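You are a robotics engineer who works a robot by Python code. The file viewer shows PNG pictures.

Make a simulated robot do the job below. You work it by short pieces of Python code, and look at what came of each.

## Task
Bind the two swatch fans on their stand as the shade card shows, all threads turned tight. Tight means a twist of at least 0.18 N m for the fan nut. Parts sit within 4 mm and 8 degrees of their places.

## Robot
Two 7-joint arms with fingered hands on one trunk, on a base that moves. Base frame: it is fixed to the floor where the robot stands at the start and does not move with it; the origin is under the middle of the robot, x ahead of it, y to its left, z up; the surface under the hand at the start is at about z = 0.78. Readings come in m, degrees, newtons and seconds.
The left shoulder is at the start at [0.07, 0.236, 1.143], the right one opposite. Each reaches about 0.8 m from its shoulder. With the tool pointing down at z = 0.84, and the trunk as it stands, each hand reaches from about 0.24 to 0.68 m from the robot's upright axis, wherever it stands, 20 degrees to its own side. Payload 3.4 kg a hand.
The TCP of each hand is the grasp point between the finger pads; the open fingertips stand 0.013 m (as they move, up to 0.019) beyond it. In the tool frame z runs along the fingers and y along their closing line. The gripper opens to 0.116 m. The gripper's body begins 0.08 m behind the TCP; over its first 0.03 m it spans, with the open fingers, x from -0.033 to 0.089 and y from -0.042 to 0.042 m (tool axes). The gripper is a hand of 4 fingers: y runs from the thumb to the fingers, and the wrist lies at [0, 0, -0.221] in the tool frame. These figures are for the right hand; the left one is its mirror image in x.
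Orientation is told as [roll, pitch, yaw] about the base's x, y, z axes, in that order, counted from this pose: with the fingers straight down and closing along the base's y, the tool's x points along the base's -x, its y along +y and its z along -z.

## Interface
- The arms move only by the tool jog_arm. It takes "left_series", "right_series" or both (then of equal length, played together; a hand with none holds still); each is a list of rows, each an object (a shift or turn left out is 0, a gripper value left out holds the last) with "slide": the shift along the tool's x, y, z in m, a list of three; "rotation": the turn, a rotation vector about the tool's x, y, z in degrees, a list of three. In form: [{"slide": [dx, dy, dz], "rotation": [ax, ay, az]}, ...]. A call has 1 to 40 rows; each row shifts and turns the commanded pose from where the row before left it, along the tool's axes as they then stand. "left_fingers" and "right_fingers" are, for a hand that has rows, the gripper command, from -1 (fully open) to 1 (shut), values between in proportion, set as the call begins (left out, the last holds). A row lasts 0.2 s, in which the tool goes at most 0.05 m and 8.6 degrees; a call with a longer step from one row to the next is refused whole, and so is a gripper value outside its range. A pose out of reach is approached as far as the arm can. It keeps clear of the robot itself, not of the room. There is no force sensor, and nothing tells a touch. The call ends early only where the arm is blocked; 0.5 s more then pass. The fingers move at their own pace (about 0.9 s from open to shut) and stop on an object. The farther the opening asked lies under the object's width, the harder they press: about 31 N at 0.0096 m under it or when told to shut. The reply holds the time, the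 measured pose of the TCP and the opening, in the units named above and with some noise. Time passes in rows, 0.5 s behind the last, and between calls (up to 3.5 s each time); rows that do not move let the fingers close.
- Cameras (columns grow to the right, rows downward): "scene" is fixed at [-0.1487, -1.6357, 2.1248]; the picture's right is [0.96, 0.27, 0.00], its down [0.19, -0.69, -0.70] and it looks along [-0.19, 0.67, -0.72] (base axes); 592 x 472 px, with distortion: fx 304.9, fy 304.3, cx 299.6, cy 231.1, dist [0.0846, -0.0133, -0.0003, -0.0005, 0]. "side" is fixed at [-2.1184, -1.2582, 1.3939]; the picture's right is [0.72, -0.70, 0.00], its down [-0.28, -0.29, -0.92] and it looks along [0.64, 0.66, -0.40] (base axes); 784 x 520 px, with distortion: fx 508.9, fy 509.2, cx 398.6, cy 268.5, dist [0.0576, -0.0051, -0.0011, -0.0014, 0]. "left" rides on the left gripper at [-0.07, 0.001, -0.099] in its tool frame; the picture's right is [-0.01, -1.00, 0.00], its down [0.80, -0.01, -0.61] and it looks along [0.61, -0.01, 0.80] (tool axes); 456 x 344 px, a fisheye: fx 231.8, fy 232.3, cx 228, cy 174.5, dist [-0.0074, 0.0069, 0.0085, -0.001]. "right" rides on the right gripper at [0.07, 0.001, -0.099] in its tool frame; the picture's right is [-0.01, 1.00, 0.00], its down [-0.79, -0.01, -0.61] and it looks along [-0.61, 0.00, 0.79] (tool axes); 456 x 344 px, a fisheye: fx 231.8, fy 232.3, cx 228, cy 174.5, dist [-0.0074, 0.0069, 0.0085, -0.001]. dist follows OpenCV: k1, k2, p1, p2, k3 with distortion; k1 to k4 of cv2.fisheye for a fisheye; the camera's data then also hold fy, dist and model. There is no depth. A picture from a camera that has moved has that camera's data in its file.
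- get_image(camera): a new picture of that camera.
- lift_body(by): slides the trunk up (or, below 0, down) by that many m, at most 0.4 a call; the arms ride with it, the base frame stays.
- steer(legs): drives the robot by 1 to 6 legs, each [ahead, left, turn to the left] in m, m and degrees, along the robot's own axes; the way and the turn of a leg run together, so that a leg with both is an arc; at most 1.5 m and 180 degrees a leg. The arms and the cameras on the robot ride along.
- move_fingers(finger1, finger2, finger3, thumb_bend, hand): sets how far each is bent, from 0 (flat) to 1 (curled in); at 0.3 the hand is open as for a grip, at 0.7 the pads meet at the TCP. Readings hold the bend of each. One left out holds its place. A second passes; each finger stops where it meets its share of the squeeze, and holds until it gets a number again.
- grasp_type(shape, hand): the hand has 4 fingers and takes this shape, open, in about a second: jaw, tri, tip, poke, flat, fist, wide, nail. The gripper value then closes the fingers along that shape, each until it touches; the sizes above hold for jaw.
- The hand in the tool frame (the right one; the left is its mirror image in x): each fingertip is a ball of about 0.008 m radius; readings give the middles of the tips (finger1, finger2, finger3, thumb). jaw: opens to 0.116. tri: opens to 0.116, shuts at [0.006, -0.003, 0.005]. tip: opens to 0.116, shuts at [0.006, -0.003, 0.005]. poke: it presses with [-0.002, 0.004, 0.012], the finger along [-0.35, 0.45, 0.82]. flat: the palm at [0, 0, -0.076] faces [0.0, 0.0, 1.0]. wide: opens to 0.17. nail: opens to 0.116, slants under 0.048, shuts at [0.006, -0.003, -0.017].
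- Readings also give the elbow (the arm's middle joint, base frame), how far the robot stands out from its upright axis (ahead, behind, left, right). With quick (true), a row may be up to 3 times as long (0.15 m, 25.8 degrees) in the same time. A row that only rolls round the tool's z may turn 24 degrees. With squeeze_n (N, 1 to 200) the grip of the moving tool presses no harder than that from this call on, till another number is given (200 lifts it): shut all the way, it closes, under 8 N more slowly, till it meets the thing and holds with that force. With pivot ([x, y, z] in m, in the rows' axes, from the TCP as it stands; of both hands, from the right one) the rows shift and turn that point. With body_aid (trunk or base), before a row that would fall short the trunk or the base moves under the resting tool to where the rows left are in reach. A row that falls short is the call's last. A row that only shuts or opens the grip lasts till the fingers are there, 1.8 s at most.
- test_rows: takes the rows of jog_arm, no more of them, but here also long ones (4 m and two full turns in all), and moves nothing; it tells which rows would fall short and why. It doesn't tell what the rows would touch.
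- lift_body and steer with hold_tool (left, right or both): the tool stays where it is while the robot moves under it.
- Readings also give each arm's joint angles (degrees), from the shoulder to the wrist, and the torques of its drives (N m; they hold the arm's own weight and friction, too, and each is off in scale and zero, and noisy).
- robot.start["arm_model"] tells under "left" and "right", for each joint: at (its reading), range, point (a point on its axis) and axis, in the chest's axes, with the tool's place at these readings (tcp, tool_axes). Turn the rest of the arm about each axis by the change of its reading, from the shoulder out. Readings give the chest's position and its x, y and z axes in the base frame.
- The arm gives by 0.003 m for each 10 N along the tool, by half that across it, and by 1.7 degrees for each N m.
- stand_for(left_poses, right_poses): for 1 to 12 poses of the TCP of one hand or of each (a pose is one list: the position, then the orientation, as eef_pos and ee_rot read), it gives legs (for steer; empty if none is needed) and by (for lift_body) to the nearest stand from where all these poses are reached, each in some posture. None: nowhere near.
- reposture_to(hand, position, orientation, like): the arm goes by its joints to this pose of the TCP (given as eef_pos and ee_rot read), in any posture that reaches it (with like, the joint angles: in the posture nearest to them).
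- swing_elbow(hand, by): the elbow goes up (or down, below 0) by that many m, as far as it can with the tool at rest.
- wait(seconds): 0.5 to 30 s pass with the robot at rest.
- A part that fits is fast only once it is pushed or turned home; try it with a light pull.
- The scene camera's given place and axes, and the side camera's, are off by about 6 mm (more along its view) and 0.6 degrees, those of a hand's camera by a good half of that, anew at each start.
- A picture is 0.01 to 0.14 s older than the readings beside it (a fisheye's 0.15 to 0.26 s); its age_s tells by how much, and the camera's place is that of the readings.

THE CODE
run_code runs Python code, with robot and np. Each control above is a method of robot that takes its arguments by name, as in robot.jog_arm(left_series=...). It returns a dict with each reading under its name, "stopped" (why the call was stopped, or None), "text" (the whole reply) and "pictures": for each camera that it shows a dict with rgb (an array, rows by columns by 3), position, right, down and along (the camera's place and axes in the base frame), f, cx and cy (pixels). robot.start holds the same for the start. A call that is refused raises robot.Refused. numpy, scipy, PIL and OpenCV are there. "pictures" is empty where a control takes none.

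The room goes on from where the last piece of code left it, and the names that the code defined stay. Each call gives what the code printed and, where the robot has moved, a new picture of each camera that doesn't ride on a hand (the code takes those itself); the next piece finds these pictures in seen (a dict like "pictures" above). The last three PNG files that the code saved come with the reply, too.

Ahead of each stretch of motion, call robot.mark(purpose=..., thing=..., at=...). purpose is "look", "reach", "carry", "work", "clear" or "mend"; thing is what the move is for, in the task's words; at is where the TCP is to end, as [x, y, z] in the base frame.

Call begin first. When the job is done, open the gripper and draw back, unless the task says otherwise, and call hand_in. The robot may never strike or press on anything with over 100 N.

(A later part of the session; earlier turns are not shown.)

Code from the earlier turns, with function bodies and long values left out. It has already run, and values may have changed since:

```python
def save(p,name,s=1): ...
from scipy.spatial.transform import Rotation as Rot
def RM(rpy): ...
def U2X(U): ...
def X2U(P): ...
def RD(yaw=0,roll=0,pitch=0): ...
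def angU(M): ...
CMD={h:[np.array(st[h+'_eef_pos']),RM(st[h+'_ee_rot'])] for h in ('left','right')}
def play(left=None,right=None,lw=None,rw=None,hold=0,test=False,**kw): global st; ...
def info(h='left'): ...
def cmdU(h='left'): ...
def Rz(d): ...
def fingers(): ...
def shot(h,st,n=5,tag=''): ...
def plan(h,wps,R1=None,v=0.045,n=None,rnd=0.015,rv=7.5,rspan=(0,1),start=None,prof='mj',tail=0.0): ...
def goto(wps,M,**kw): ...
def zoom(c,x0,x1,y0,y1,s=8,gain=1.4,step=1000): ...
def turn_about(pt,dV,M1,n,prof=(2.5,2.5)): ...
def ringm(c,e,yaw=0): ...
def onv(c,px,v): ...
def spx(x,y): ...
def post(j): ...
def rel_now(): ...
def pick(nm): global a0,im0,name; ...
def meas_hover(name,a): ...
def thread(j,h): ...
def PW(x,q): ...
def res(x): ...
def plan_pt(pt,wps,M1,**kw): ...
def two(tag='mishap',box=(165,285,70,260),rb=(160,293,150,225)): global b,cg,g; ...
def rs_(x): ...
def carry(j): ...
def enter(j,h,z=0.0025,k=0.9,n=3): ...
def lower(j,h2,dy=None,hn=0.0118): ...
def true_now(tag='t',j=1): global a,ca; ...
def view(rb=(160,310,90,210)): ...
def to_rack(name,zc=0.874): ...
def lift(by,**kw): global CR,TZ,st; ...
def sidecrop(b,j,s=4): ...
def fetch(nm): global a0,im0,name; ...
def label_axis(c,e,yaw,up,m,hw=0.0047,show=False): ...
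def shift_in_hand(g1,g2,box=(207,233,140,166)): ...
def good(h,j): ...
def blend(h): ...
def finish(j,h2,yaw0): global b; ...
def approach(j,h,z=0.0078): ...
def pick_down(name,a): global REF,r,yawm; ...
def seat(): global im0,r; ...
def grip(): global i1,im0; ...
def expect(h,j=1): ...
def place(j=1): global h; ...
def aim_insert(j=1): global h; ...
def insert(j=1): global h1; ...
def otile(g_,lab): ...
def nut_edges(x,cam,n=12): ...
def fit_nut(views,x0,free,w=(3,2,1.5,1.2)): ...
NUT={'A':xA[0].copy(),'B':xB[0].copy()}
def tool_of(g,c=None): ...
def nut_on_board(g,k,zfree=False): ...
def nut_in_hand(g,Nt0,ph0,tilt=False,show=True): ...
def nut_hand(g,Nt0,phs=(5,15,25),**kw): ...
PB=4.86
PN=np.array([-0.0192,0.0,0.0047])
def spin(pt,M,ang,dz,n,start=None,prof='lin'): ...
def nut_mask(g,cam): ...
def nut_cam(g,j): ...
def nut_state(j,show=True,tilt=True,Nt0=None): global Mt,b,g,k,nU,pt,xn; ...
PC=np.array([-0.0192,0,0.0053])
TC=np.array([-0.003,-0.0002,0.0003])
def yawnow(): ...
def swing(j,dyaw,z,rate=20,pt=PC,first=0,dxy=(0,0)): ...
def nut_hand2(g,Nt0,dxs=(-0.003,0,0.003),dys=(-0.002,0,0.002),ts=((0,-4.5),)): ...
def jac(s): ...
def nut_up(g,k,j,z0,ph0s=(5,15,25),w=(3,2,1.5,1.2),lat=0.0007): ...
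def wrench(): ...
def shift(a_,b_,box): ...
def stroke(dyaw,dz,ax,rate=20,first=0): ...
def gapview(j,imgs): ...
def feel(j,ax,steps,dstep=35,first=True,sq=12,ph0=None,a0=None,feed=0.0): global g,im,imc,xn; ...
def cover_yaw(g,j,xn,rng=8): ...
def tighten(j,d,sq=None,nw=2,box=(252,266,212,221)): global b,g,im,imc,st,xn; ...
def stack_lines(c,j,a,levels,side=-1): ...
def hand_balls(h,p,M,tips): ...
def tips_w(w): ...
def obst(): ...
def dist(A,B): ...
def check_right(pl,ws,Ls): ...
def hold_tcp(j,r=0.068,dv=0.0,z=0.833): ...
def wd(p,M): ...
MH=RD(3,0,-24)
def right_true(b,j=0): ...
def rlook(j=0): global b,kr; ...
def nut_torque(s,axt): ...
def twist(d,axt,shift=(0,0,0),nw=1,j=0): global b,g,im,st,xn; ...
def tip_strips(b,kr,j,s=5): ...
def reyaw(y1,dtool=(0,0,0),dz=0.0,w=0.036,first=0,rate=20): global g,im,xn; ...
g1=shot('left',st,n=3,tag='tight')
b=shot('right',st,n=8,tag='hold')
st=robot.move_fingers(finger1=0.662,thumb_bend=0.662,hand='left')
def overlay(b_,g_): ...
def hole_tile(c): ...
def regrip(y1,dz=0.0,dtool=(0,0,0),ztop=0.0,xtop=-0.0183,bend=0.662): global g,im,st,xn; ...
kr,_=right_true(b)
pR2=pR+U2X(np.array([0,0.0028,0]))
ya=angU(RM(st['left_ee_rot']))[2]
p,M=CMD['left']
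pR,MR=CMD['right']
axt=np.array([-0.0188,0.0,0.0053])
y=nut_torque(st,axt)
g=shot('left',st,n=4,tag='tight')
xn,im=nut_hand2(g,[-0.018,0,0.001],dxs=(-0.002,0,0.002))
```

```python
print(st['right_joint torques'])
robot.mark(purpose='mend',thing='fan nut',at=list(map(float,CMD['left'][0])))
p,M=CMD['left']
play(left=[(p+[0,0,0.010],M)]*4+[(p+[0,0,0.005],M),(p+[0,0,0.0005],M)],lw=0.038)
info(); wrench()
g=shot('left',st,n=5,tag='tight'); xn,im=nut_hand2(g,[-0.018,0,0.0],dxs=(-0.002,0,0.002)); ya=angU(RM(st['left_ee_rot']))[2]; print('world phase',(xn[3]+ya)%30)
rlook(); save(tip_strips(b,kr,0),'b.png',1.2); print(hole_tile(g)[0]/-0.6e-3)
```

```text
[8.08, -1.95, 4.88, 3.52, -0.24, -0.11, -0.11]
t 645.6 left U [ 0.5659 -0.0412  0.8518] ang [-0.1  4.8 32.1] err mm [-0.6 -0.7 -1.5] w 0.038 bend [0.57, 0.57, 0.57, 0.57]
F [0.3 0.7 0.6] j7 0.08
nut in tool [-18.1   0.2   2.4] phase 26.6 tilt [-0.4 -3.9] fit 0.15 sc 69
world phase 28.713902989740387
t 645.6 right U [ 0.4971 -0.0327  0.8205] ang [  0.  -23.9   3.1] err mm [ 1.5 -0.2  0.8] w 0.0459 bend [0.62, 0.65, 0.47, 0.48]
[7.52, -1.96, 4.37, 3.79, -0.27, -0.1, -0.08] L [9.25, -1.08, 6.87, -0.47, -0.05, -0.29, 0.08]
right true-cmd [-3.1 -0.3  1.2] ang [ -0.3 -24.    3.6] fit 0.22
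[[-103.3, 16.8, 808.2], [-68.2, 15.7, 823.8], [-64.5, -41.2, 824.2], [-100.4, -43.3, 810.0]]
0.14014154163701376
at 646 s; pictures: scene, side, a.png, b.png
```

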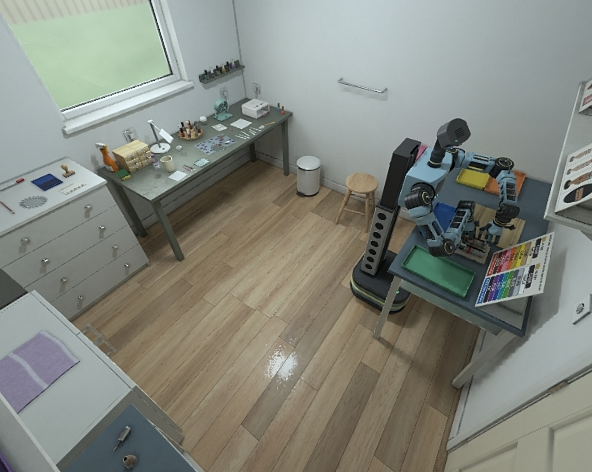

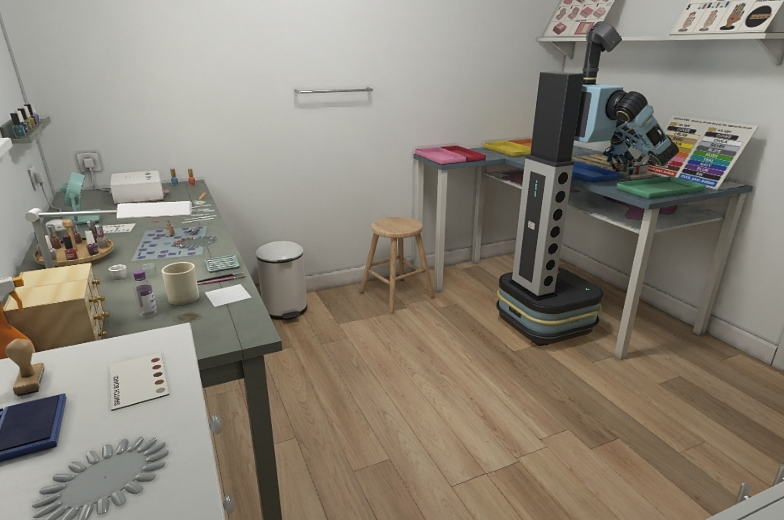

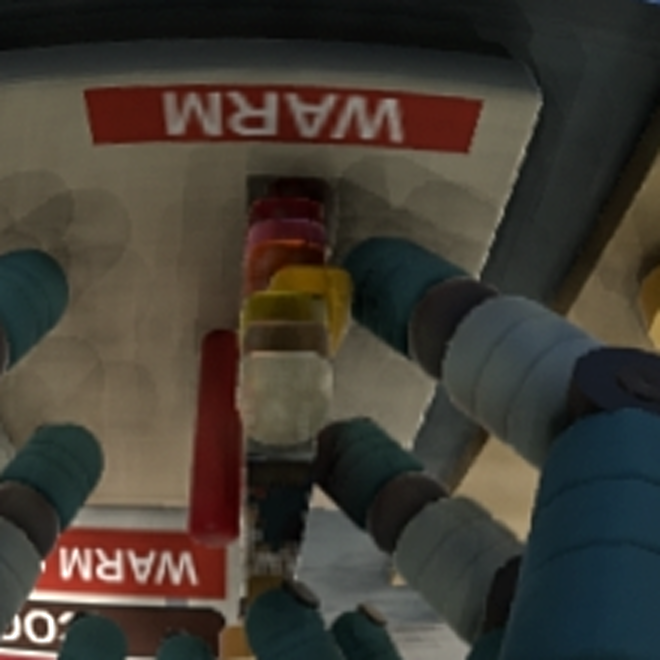

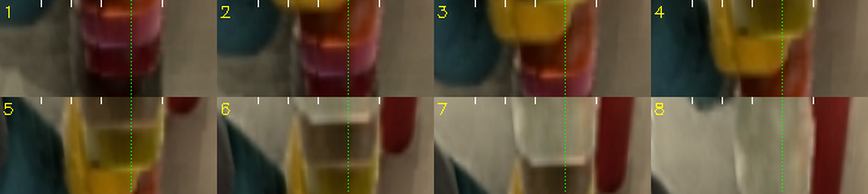

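```python
robot.mark(purpose='mend',thing='WARM swatch fan',at=list(map(float,CMD['right'][0])))
pl=plan('right',[cmdU('right')+[0,0.003,0.002],cmdU('right')+[0,0.003,0.0062],cmdU('right')+[0,-0.0042,0.0062]],MH,n=6,rnd=0.002)
play(right=pl); rlook(); t1=tip_strips(b,kr,0)
st=robot.move_fingers(finger1=0.55,finger2=0.56,hand='right')
rlook(); save(np.vstack([t1,tip_strips(b,kr,0)]),'b.png',1.2)
g=shot('left',st,n=5,tag='tight'); xn,im=nut_hand2(g,[-0.018,0,0.001],dxs=(-0.002,0,0.002)); ya=angU(RM(st['left_ee_rot']))[2]; print('world phase',(xn[3]+ya)%30)
```

```text
t 647.0 right U [ 0.4963 -0.036   0.8271] ang [  0.1 -23.9   3.1] err mm [0.7 0.7 1.2] w 0.0471 bend [0.61, 0.64, 0.47, 0.48]
[7.03, -0.56, 4.39, 2.94, -0.28, 0.36, -0.07] L [8.84, -1.16, 7.14, -1.03, 0.05, -0.1, 0.02]
right true-cmd [-3.1  1.2  1. ] ang [ -0.2 -23.9   3.6] fit 0.20
[[-103.3, 16.0, 814.5], [-68.2, 13.1, 829.8], [-64.4, -43.9, 830.1], [-100.3, -46.0, 816.0]]
t 647.9 right U [ 0.4974 -0.0372  0.8256] ang [  0.  -23.9   3.1] err mm [ 1.7 -0.5 -0.3] w 0.055 bend [0.55, 0.56, 0.47, 0.48]
[7.7, -2.58, 4.5, 3.71, -0.23, -0.13, -0.09] L [9.57, -0.75, 7.23, -0.64, -0.03, -0.23, 0.05]
right true-cmd [-3.  -0.7  0.2] ang [ -0.5 -23.7   3.6] fit 0.22
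[[-103.2, 22.2, 813.4], [-68.7, 23.1, 829.4], [-64.4, -45.8, 829.4], [-100.4, -47.8, 815.5]]
nut in tool [-18.5   0.4   0.4] phase 27.5 tilt [-0.8 -3.5] fit 0.22 sc 67
world phase 29.56662519687257
at 648 s; pictures: scene, side, a.png, b.png
```

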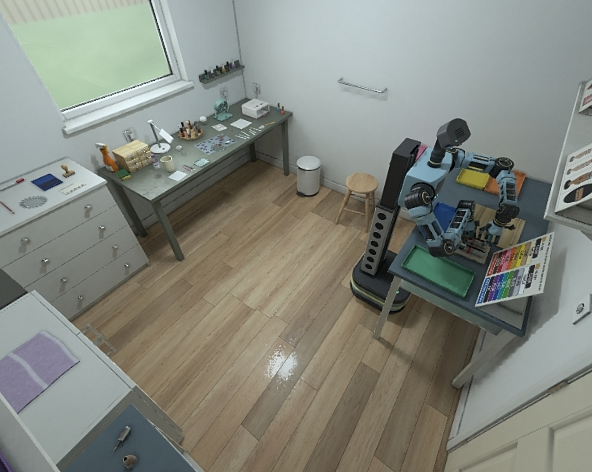

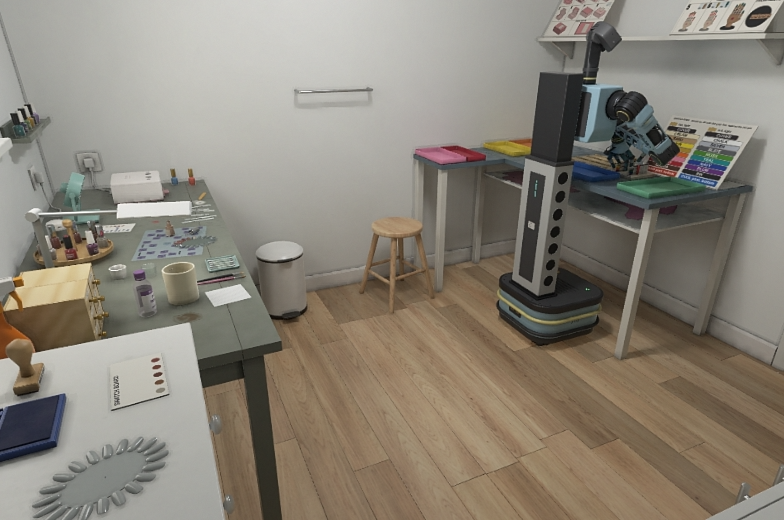

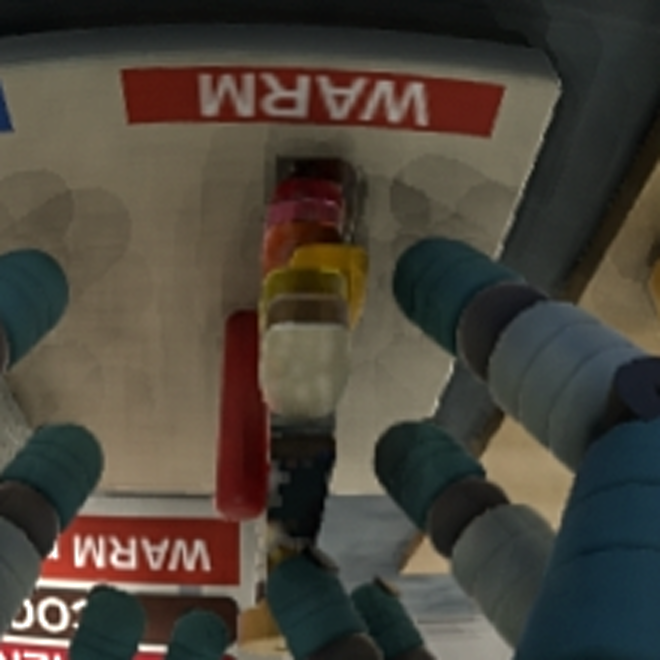

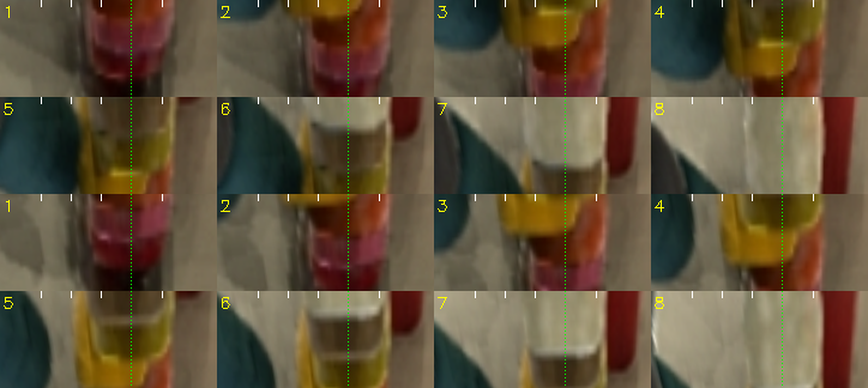

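```python
st=robot.move_fingers(finger1=0.642,hand='right')
rlook(); t1=tip_strips(b,kr,0)
st=robot.move_fingers(finger1=0.56,hand='right')
rlook(); save(np.vstack([t1,tip_strips(b,kr,0)]),'b.png',1.2)
g=shot('left',st,n=5,tag='tight'); xn,im=nut_hand2(g,[-0.018,0,0.001],dxs=(-0.002,0,0.002)); ya=angU(RM(st['left_ee_rot']))[2]; print('world phase',(xn[3]+ya)%30)
```

```text
t 648.8 right U [ 0.4953 -0.0365  0.826 ] ang [  0.1 -23.8   3.1] err mm [-0.3  0.2  0.1] w 0.0462 bend [0.62, 0.56, 0.47, 0.48]
[7.5, -0.71, 4.65, 2.78, -0.56, 0.3, -0.09] L [8.62, -1.56, 7.53, -0.59, 0.0, -0.13, -0.01]
right true-cmd [-3.9  0.5  1. ] ang [ -0.3 -23.8   3.6] fit 0.19
[[-103.1, 14.2, 814.1], [-69.7, 24.2, 830.2], [-65.3, -44.6, 830.1], [-101.3, -46.7, 816.1]]
t 650.1 right U [ 0.497  -0.0377  0.8264] ang [  0.  -23.9   3.1] err mm [ 1.4 -1.   0.5] w 0.0538 bend [0.56, 0.56, 0.47, 0.48]
[7.77, -2.61, 4.55, 3.67, -0.25, -0.14, -0.06] L [8.85, -0.79, 7.54, -1.05, 0.08, -0.17, 0.0]
right true-cmd [-3.  -0.9  0.5] ang [ -0.3 -23.7   3.6] fit 0.22
[[-104.0, 20.5, 814.1], [-68.7, 22.9, 829.7], [-64.3, -46.0, 829.5], [-100.3, -48.1, 815.6]]
nut in tool [-18.5   0.5   0.1] phase 28.1 tilt [-0.7 -3.8] fit 0.16 sc 73
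world phase 0.24861028052163192
at 650 s; pictures: scene, side, a.png, b.png
```

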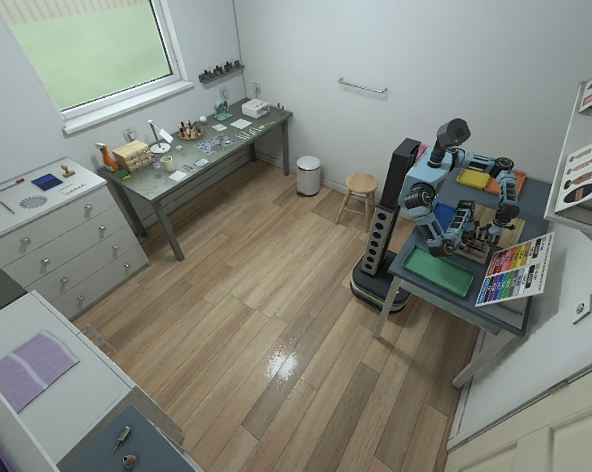

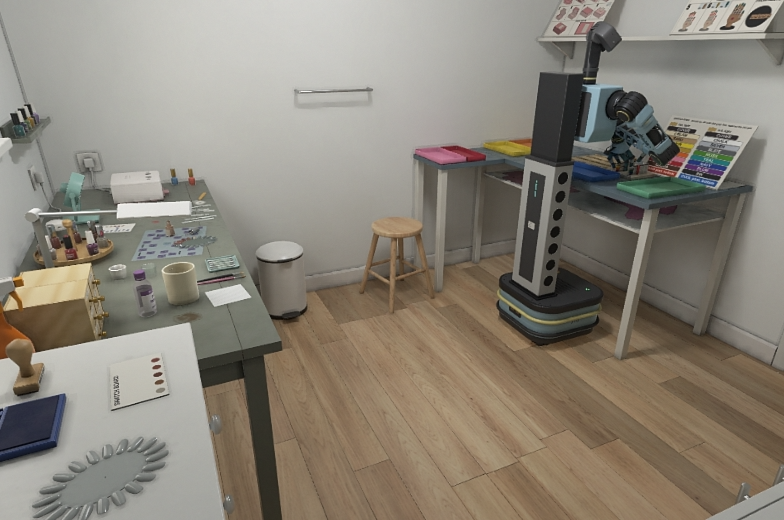

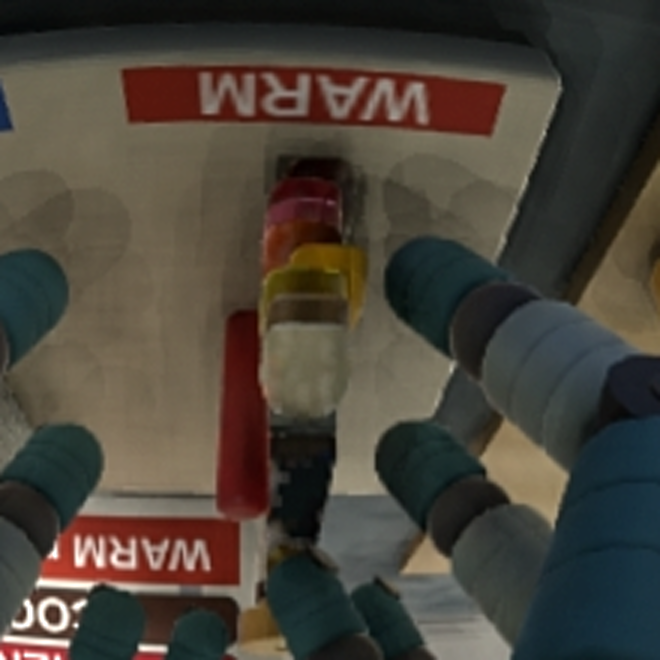

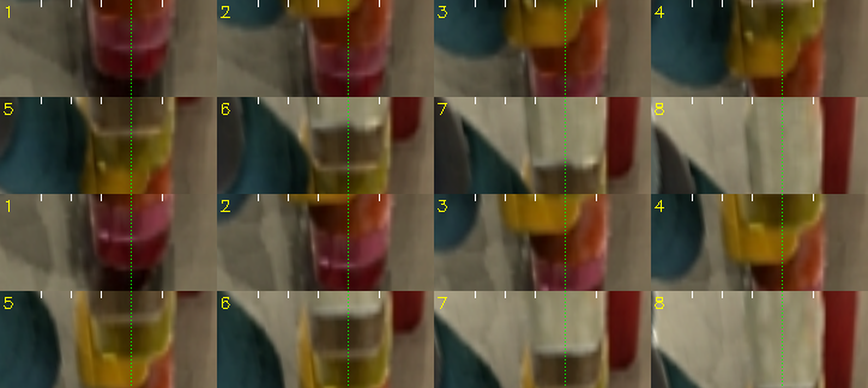

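```python
robot.mark(purpose='work',thing='fan nut',at=list(map(float,CMD['left'][0])))
def firm(sq,angs,axt=np.array([-0.0188,0.0,0.0053]),j=0,release=True):
    global st,g,g1,b,xn,im,kr
    play([tuple(CMD['left'])],lw=0.012,squeeze_n=sq)
    y=nut_torque(st,axt); print(st['t'],'closed',y.round(2),fingers())
    if y[2]<8:
        p,M=CMD['left']; o=p+M@axt
        play([(o-(Rz(-a_)@M)@axt,Rz(-a_)@M) for a_ in angs],quick=True)
        y=nut_torque(st,axt); print(st['t'],'twisted',y.round(2),'j7',st['left_joint torques'][6],fingers()); info()
        g1=shot('left',st,n=3,tag='tight'); x1,_=nut_hand2(g1,[-0.018,0,0.0005],dxs=(-0.002,0,0.002))
    if release:
        p,M=CMD['left']
        play(([(p+[0,0,0.010],M)]*4+[(p+[0,0,0.005],M)] if y[2]>8 else [])+[(p,M)],lw=0.038); info()
        g=shot('left',st,n=6,tag='tight'); xn,im=nut_hand2(g,[-0.018,0,0.0005],dxs=(-0.002,0,0.002)); ya=angU(RM(st['left_ee_rot']))[2]; print('world phase %.1f'%((xn[3]+ya)%30),'tip depth %.2f'%(hole_tile(g)[0]/-0.6e-3))
    b=shot('right',st,n=6,tag='hold'); kr,_=right_true(b,j); save(tip_strips(b,kr,j),'b.png',1.2)
firm(16,(12,32,52))
```

```text
651.2 closed [ 0.4   0.25 -2.27 -0.03] [[17.9, 4.9], [4.4, -0.4], [-6.0, 0.0], [-17.0, 3.8]]
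652.5 twisted [ 1.13 -0.23 -1.92  0.28] j7 -0.28 [[17.7, 5.1], [4.4, 0.4], [-6.0, 0.0], [-16.7, 4.0]]
t 652.5 left U [ 0.5657 -0.0259  0.8509] ang [ -0.2   5.1 -19.8] err mm [ 0.8 -1.3 -2.4] w 0.0177 bend [0.63, 0.72, 0.72, 0.63]
nut in tool [-17.    0.3   0.2] phase 20.8 tilt [ 3.5 -4.9] fit 0.12 sc 53
t 653.9 left U [ 0.5656 -0.0262  0.8511] ang [ -0.1   5.1 -20. ] err mm [ 0.7 -1.6 -2.2] w 0.0373 bend [0.57, 0.57, 0.57, 0.57]
nut in tool [-17.2   0.4   0.3] phase 21.2 tilt [ 0.6 -3.7] fit 0.18 sc 68
world phase 1.2 tip depth -3.58
right true-cmd [-2.8 -0.5 -0. ] ang [ -0.4 -22.9   3.6] fit 0.24
[[-104.0, 20.9, 813.7], [-68.5, 23.3, 828.9], [-64.1, -45.6, 828.8], [-100.3, -47.6, 815.4]]
at 654 s; pictures: scene, side, b.png
```

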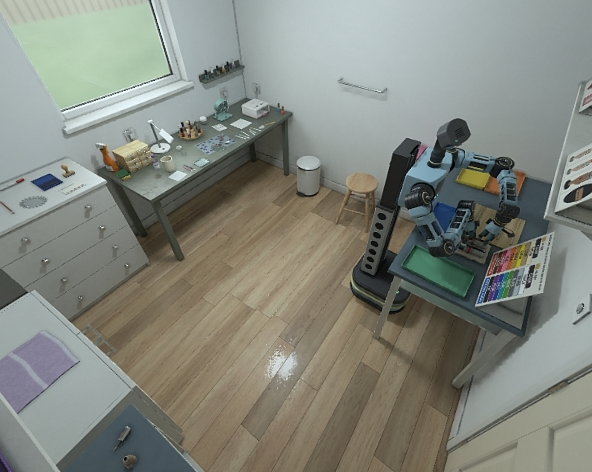

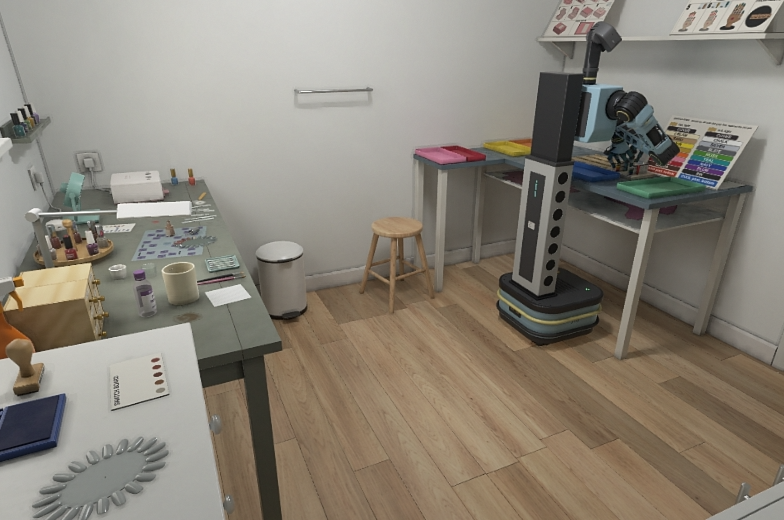

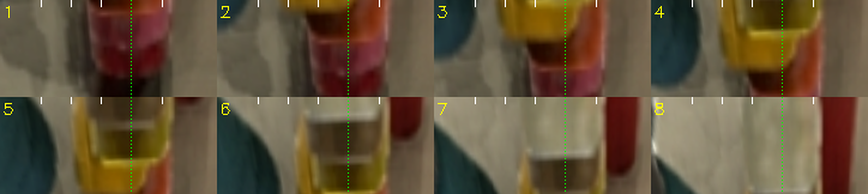

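```python
DRAG=False
print(NUT['B'])
tC=hold_tcp(1,r=0.069,dv=-0.001); hovC=tC+[-0.022,0,0.046]
r0=cmdU('right'); MH1=RD(3,0,-24)
plR=plan('right',[r0+[-0.010,0,0.052],hovC],MH1,rnd=0.03,n=12)
n0=X2U(CMD['left'][0]+CMD['left'][1]@PN); MB=RD(99,0,PB)
tgB=np.r_[NUT['B'][:2],0.816]
plL=plan_pt(PN,[n0+[0,0,0.028],np.array([0.555,0.045,0.868]),tgB+[0,0,0.02],tgB],MB,rnd=0.025,n=20,rspan=(0.12,0.9))
plR2=plR+[plR[-1]]*8; O=obst()
for i in range(0,20):
    A_=hand_balls('left',*plL[i],tips_w(0.036)); B_=hand_balls('right',*plR2[i],tips_w(0.066))
    print(i,'LR %.0f Lfans %.0f Rfans %.0f'%(dist(A_,B_)*1e3,dist(A_,O)*1e3,dist(B_,O)*1e3),'wd %.3f'%wd(*plR2[i]),end=' | ')
print(); print(play(plL,plR,test=True)['text'][:400])
B_=hand_balls('right',*plR[-1],tips_w(0.066))
for yw in range(-165,166,30):
    M=RD(yw,0,PB); p=U2X(np.r_[post(1)[:2],0.849]-TC)-M@PC
    print(yw,'%.0f'%(dist(B_,hand_balls('left',p,M,tips_w(0.04)))*1e3),end='; ')
print(max(np.degrees(np.linalg.norm(Rot.from_matrix(plL[i][1].T@plL[i+1][1]).as_rotvec())) for i in range(19)))
```

```text
[ 0.4919  0.0602  0.8     0.013  24.1478  0.0031  0.0091]
0 LR 19 Lfans 1 Rfans 7 wd 0.347 | 1 LR 19 Lfans 2 Rfans 8 wd 0.345 | 2 LR 19 Lfans 2 Rfans 11 wd 0.342 | 3 LR 19 Lfans 5 Rfans 16 wd 0.337 | 4 LR 21 Lfans 9 Rfans 20 wd 0.328 | 5 LR 27 Lfans 11 Rfans 19 wd 0.313 | 6 LR 21 Lfans 6 Rfans 17 wd 0.297 | 7 LR 27 Lfans 6 Rfans 22 wd 0.283 | 8 LR 43 Lfans 15 Rfans 29 wd 0.273 | 9 LR 59 Lfans 28 Rfans 35 wd 0.267 | 10 LR 69 Lfans 29 Rfans 37 wd 0.264 | 11 LR 72 Lfans 28 Rfans 36 wd 0.263 | 12 LR 65 Lfans 30 Rfans 36 wd 0.263 | 13 LR 60 Lfans 35 Rfans 36 wd 0.263 | 14 LR 58 Lfans 33 Rfans 36 wd 0.263 | 15 LR 59 Lfans 33 Rfans 36 wd 0.263 | 16 LR 58 Lfans 32 Rfans 36 wd 0.263 | 17 LR 58 Lfans 32 Rfans 36 wd 0.263 | 18 LR 58 Lfans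 32 Rfans 36 wd 0.263 | 19 LR 58 Lfans 32 Rfans 36 wd 0.263 | 
every row is in reach
left fingertips at the last pose, as now bent (base frame): [[0.456, -0.103, 0.814], [0.45, -0.14, 0.817], [0.502, -0.149, 0.818], [0.51, -0.113, 0.814]]
right fingertips at the last pose, as now bent (base frame): [[0.401, -0.234, 0.863], [0.434, -0.244, 0.879], [0.414, -0.31, 0.879], [0.381, -0.3, 0.864]]
-165 27; -135 23; -105 35; -75 23; -45 25; -15 23; 15 27; 45 27; 75 20; 105 32; 135 26; 165 27; 14.20781810897438
at 654 s; pictures: scene, side
```

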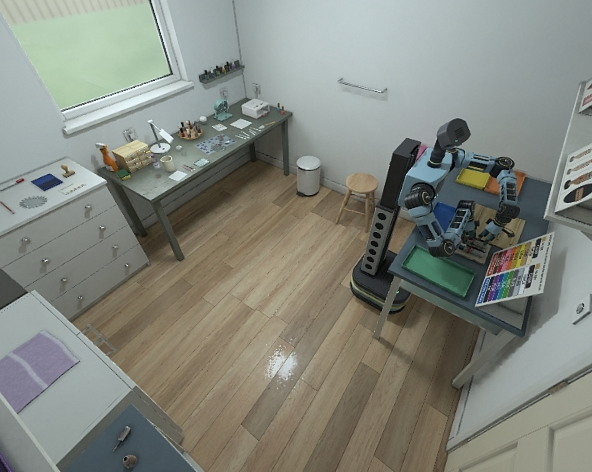

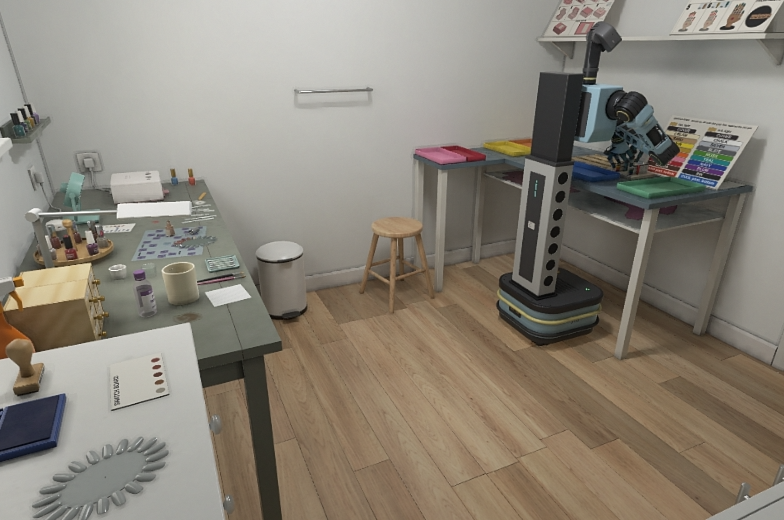

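```python
plL=plan_pt(PN,[n0+[0,0,0.034],np.array([0.555,0.045,0.870]),tgB+[0,0,0.02],tgB],MB,rnd=0.02,n=20,rspan=(0.14,0.9))
robot.mark(purpose='reach',thing='fan nut',at=list(map(float,plL[-1][0])))
play(plL,plR,lw=0.036,rw=0.066,quick=True,squeeze_n=14)
info(); info('right')
g=shot('left',st,n=6,tag='nutB'); x,Nt,im,tp,Mt=nut_on_board(g,'B')
xn,im2=nut_hand2(g,Nt)
save(np.hstack([zoom(g,130,330,50,230,2,1.3),im2]),'a.png')
b=shot('right',st,n=6,tag='hold'); save(zoom(b,60,400,0,300,2,1.6),'b.png')
```

```text
t 658.4 left U [0.4947 0.0415 0.8202] ang [-0.2  5.  99. ] err mm [-0.1 -0.2 -2.1] w 0.0356 bend [0.57, 0.58, 0.58, 0.58]
t 658.4 right U [ 0.4724 -0.1139  0.8758] ang [  0.  -23.9   3.1] err mm [ 0.8 -0.8  0.3] w 0.0651 bend [0.48, 0.47, 0.47, 0.48]
nut [0.4931 0.0588 0.8   ] phase 27.1 fit 0.17 sc 62 in tool [-19.3  -0.9  19. ] tcp-cmd [ 0.  -0.4 -1.7]
nut in tool [-18.9  -0.9  19.9] phase 18.8 tilt [ 0.4 -4.9] fit 0.10 sc 80
Traceback (most recent call last):
  File "code279", line 7, in <module>
    save(np.hstack([zoom(g,130,330,50,230,2,1.3),im2]),'a.png')
         ~~~~~~~~~^^^^^^^^^^^^^^^^^^^^^^^^^^^^^^^^^^^^
ValueError: all the input array dimensions except for the concatenation axis must match exactly, but along dimension 0, the array at index 0 has size 360 and the array at index 1 has size 400
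at 658 s; pictures: scene, side
```

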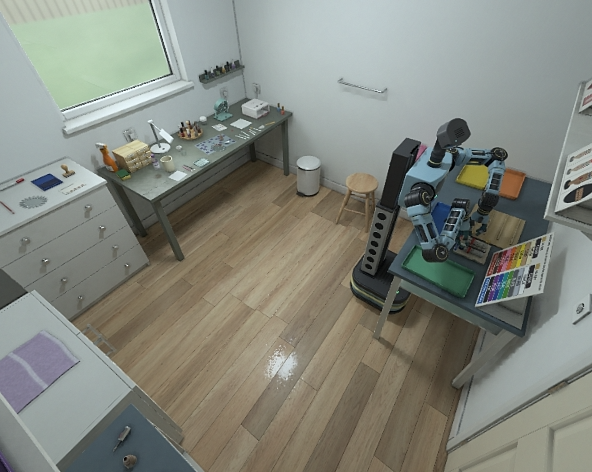

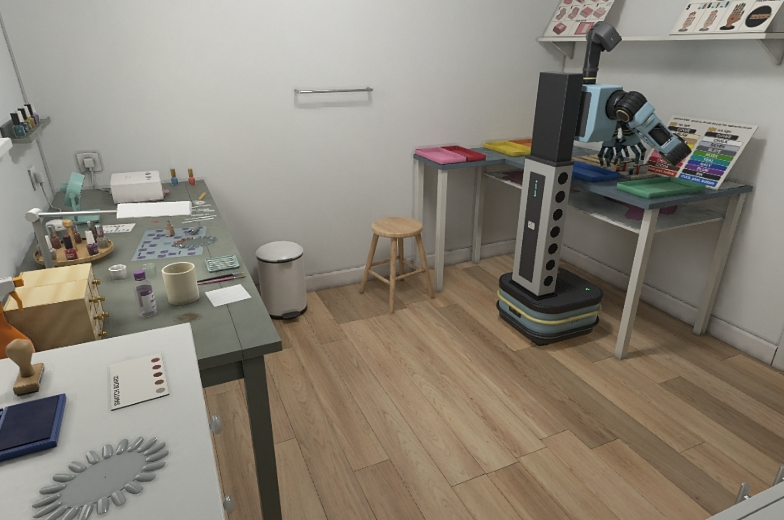

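```python
save(zoom(g,90,370,30,260,3,1.4),'a.png')
b=shot('right',st,n=6,tag='hold'); save(zoom(b,60,400,0,300,3,1.6)[::-1,::-1].copy(),'b.png')
kr,_=right_true(b,1); save(np.vstack([tip_strips(b,kr,0),tip_strips(b,kr,1)]),'c.png',1.2)
```

```text
right true-cmd [-3.2  0.1  2. ] ang [ -0.4 -23.9   3.8] fit 0.21
[[-128.8, 37.7, 865.6], [-94.2, 41.0, 879.4], [-88.2, -41.4, 880.8], [-124.1, -43.6, 866.7]]
at 658 s; pictures: a.png, b.png, c.png
```

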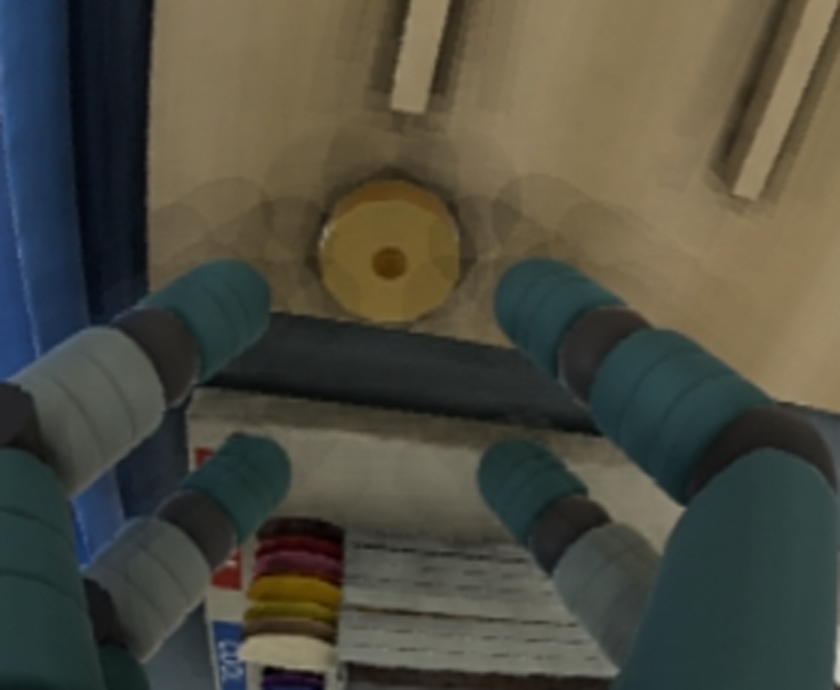

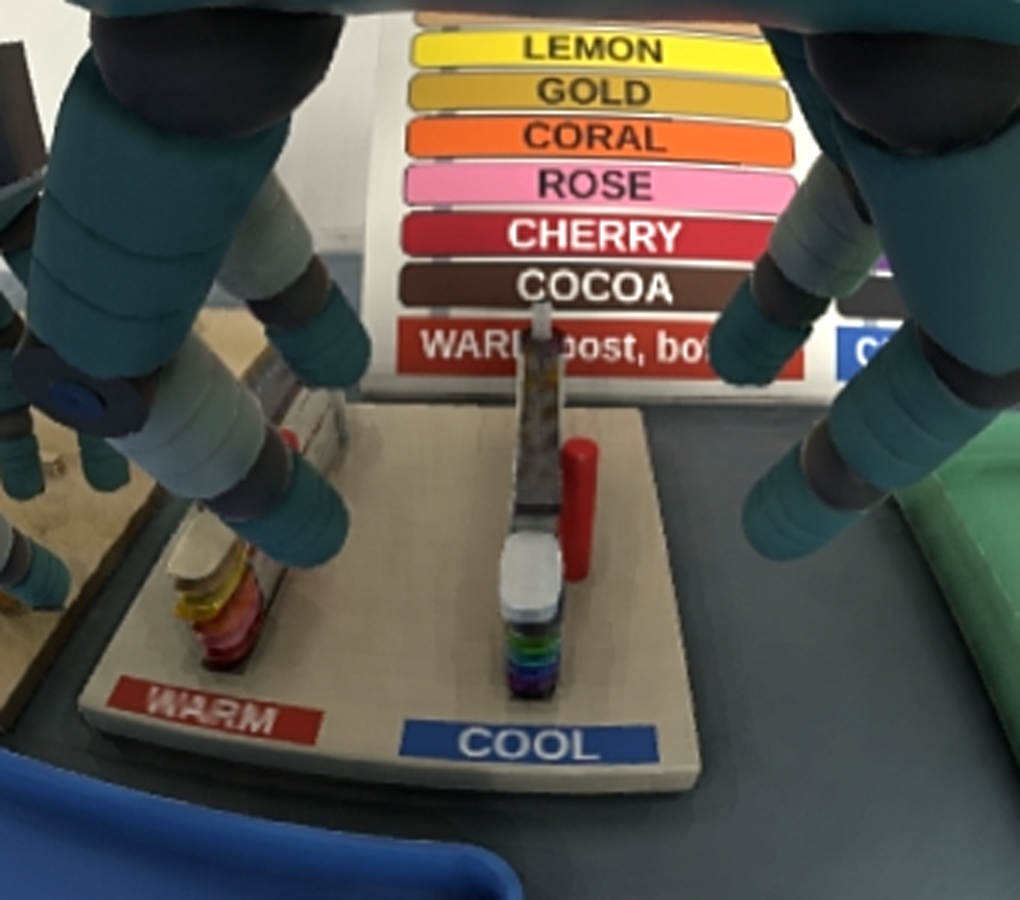

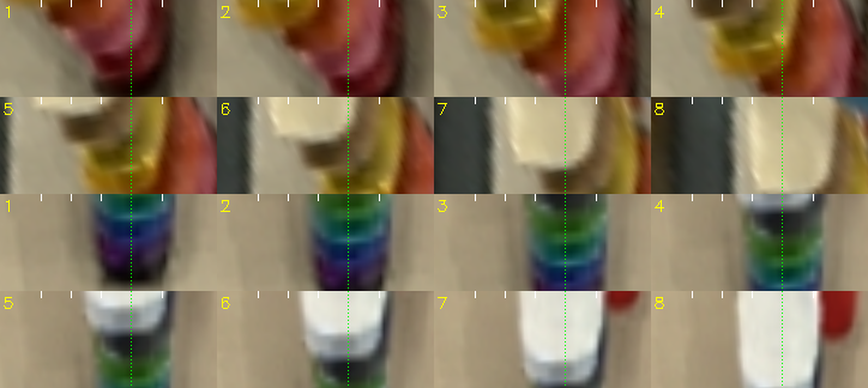

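```python
want=np.array([-0.0195,0,0.0020])
d=X2U(Mt@(Nt-want)); print(d*1e3)
M1=RD(102,0,PB)
play(turn_about(PN,d+[0,0,0.0003],M1,5))
info(); wrench()
g=shot('left',st,n=6,tag='nutB'); xn,im=nut_hand2(g,want,dxs=(-0.002,0,0.002)); x,Nt,im2,tp,Mt=nut_on_board(g,'B'); save(im,'a.png')
```

```text
[  1.2558  -1.5154 -16.9134]
t 659.7 left U [0.4965 0.0397 0.8046] ang [  0.1   5.  101.8] err mm [-0.5 -0.7 -1.1] w 0.0356 bend [0.57, 0.58, 0.58, 0.58]
F [0.5 1.2 4.6] j7 0.11
nut in tool [-19.3   0.7   3.6] phase 16.6 tilt [-0.3 -4.9] fit 0.14 sc 78
nut [0.4921 0.0584 0.8   ] phase 28.7 fit 0.16 sc 63 in tool [-19.5   0.7   3. ] tcp-cmd [-0.3 -0.6 -1. ]
at 660 s; pictures: scene, side, a.png
```

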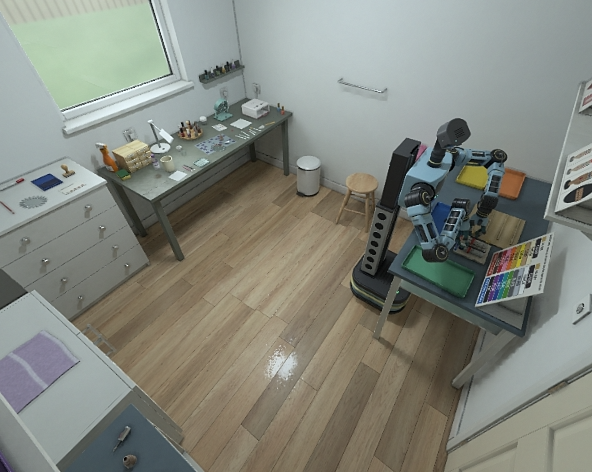

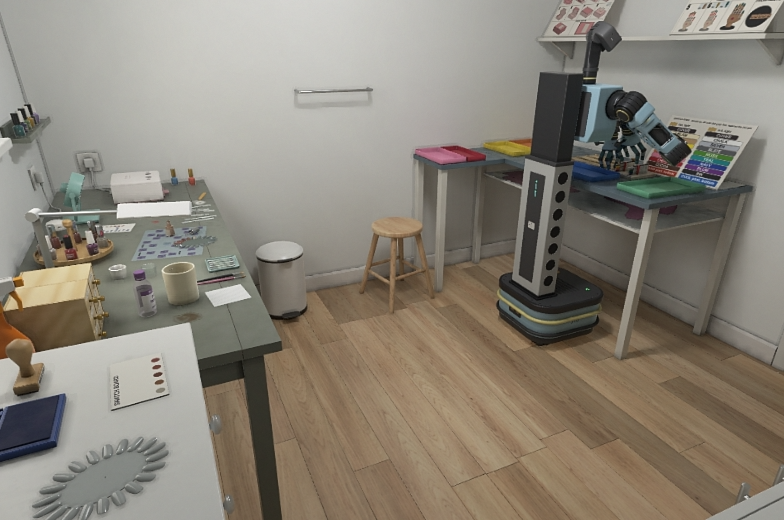

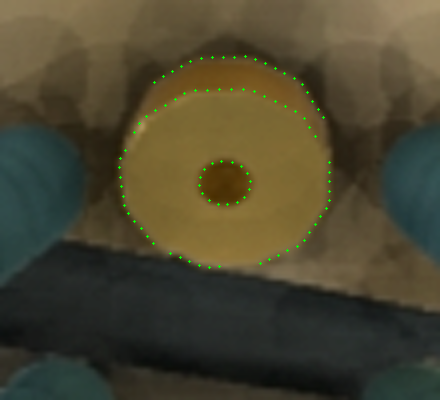

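```python
goto([cmdU()+[0,0,-0.0013]],CMD['left'][1],n=1); info()
g=shot('left',st,n=5,tag='nutB'); xn,im=nut_hand2(g,want,dxs=(-0.002,0,0.002))
st=robot.move_fingers(finger1=0.68,thumb_bend=0.68,hand='left')
info(); print(fingers())
g=shot('left',st,n=5,tag='nutB'); xn,im=nut_hand2(g,want+[0.001,0,0.001],dxs=(-0.002,0,0.002))
if xn[2]<0.0052 and st['left_bend'][0]<0.665:
    robot.mark(purpose='carry',thing='fan nut',at=list(map(float,U2X(np.r_[post(1)[:2],0.86]))))
    goto([cmdU()+[0,0,0.016]],CMD['left'][1],n=3); info(); print(fingers())
    g=shot('left',st,n=5,tag='nutB'); xn,im=nut_hand2(g,xn[:3],dxs=(-0.002,0,0.002))
save(im,'a.png')
```

```text
t 660.3 left U [0.4972 0.0407 0.8032] ang [  0.    5.  101.8] err mm [ 0.2  0.3 -1.2] w 0.0356 bend [0.57, 0.58, 0.58, 0.58]
nut in tool [-19.1   0.9   1.6] phase 17.6 tilt [-0.1 -4.9] fit 0.13 sc 80
t 661.7 left U [0.4965 0.0413 0.8061] ang [  0.3   4.9 102. ] err mm [-0.6  0.9  1.7] w 0.0231 bend [0.61, 0.58, 0.58, 0.66]
[[21.0, 6.3], [25.3, 5.1], [-26.0, 4.4], [-16.9, 6.3]]
nut in tool [-19.3   0.9   2.9] phase 15.0 tilt [ 0.6 -4.4] fit 0.11 sc 68
t 662.7 left U [0.4977 0.0406 0.8192] ang [ -0.1   5.  101.9] err mm [ 0.7  0.2 -1.2] w 0.0226 bend [0.6, 0.58, 0.58, 0.67]
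[[21.7, 7.5], [25.3, 5.1], [-26.0, 4.4], [-15.7, 7.5]]
nut in tool [-19.2   2.6   4.2] phase 14.9 tilt [ 1.5 -4.5] fit 0.13 sc 61
at 663 s; pictures: scene, side, a.png
```

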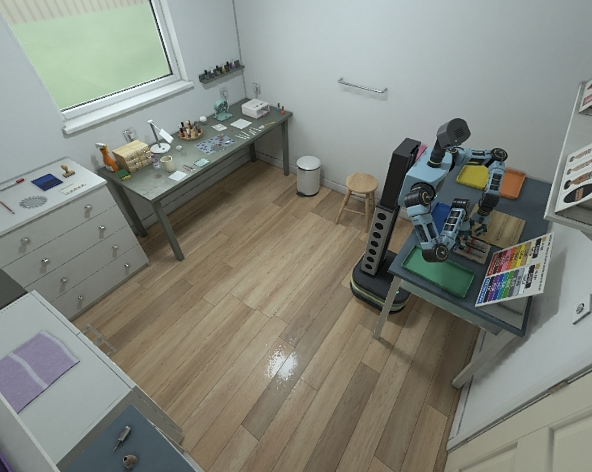

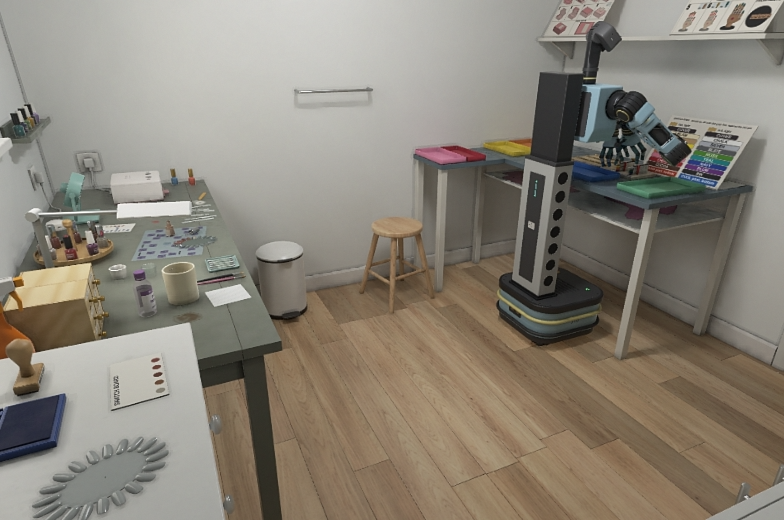

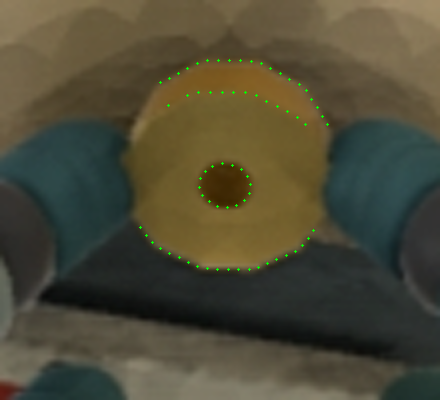

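```python
NT=xn[:3].copy(); M1=RD(98,0,PB)
n0=X2U(CMD['left'][0]+CMD['left'][1]@NT); tg=post(1)-TC+[0,0,0.014+0.012]
pl=plan_pt(NT,[n0+[0.012,0,0.064],np.array([0.580,0.0,0.880]),tg],M1,rnd=0.035,n=13)
B_=hand_balls('right',*CMD['right'],st['right_fingertips']); O=obst(); cl=[]
for p_,M_ in pl:
    A_=hand_balls('left',p_,M_,st['left_fingertips']); nn=X2U(p_+M_@NT); A_=np.vstack([A_,np.r_[nn-[0,0,0.004],0.013]]); cl.append((round(dist(A_,B_)*1e3),round(dist(A_,O)*1e3)))
print(cl,max(np.linalg.norm(pl[i+1][0]-pl[i][0]) for i in range(12)))
r=play(pl,test=True)['text']; print(r.split('\n')[0])
if r.startswith('every') and min(c[0] for c in cl)>10 and min(c[1] for c in cl)>0:
    play(pl); info(); print(fingers())
    g=shot('left',st,n=6,tag='nutB'); b=shot('right',st,n=8,tag='hold')
    xn,im=nut_hand2(g,NT,dxs=(-0.002,0,0.002))
    save(zoom(g,90,370,10,240,3,1.4),'a.png'); save(zoom(b,180,280,180,290,7,1.6)[::-1,::-1].copy(),'b.png')
```

```text
[(55, 28), (55, 29), (54, 31), (50, 37), (39, 40), (33, 22), (40, 17), (43, 4), (39, 16), (44, 10), (40, 3), (39, 2), (39, 2)] 0.03668216374717029
every row is in reach
t 665.8 left U [ 0.587  -0.1305  0.8823] ang [ 0.1  4.9 98.1] err mm [-0.2 -1.2 -0.2] w 0.0226 bend [0.6, 0.58, 0.58, 0.67]
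[[21.7, 7.5], [25.3, 5.1], [-26.0, 4.4], [-15.7, 7.5]]
nut in tool [-19.4   3.    4.3] phase 15.4 tilt [ 2.8 -4.7] fit 0.16 sc 61
at 666 s; pictures: scene, side, a.png, b.png
```

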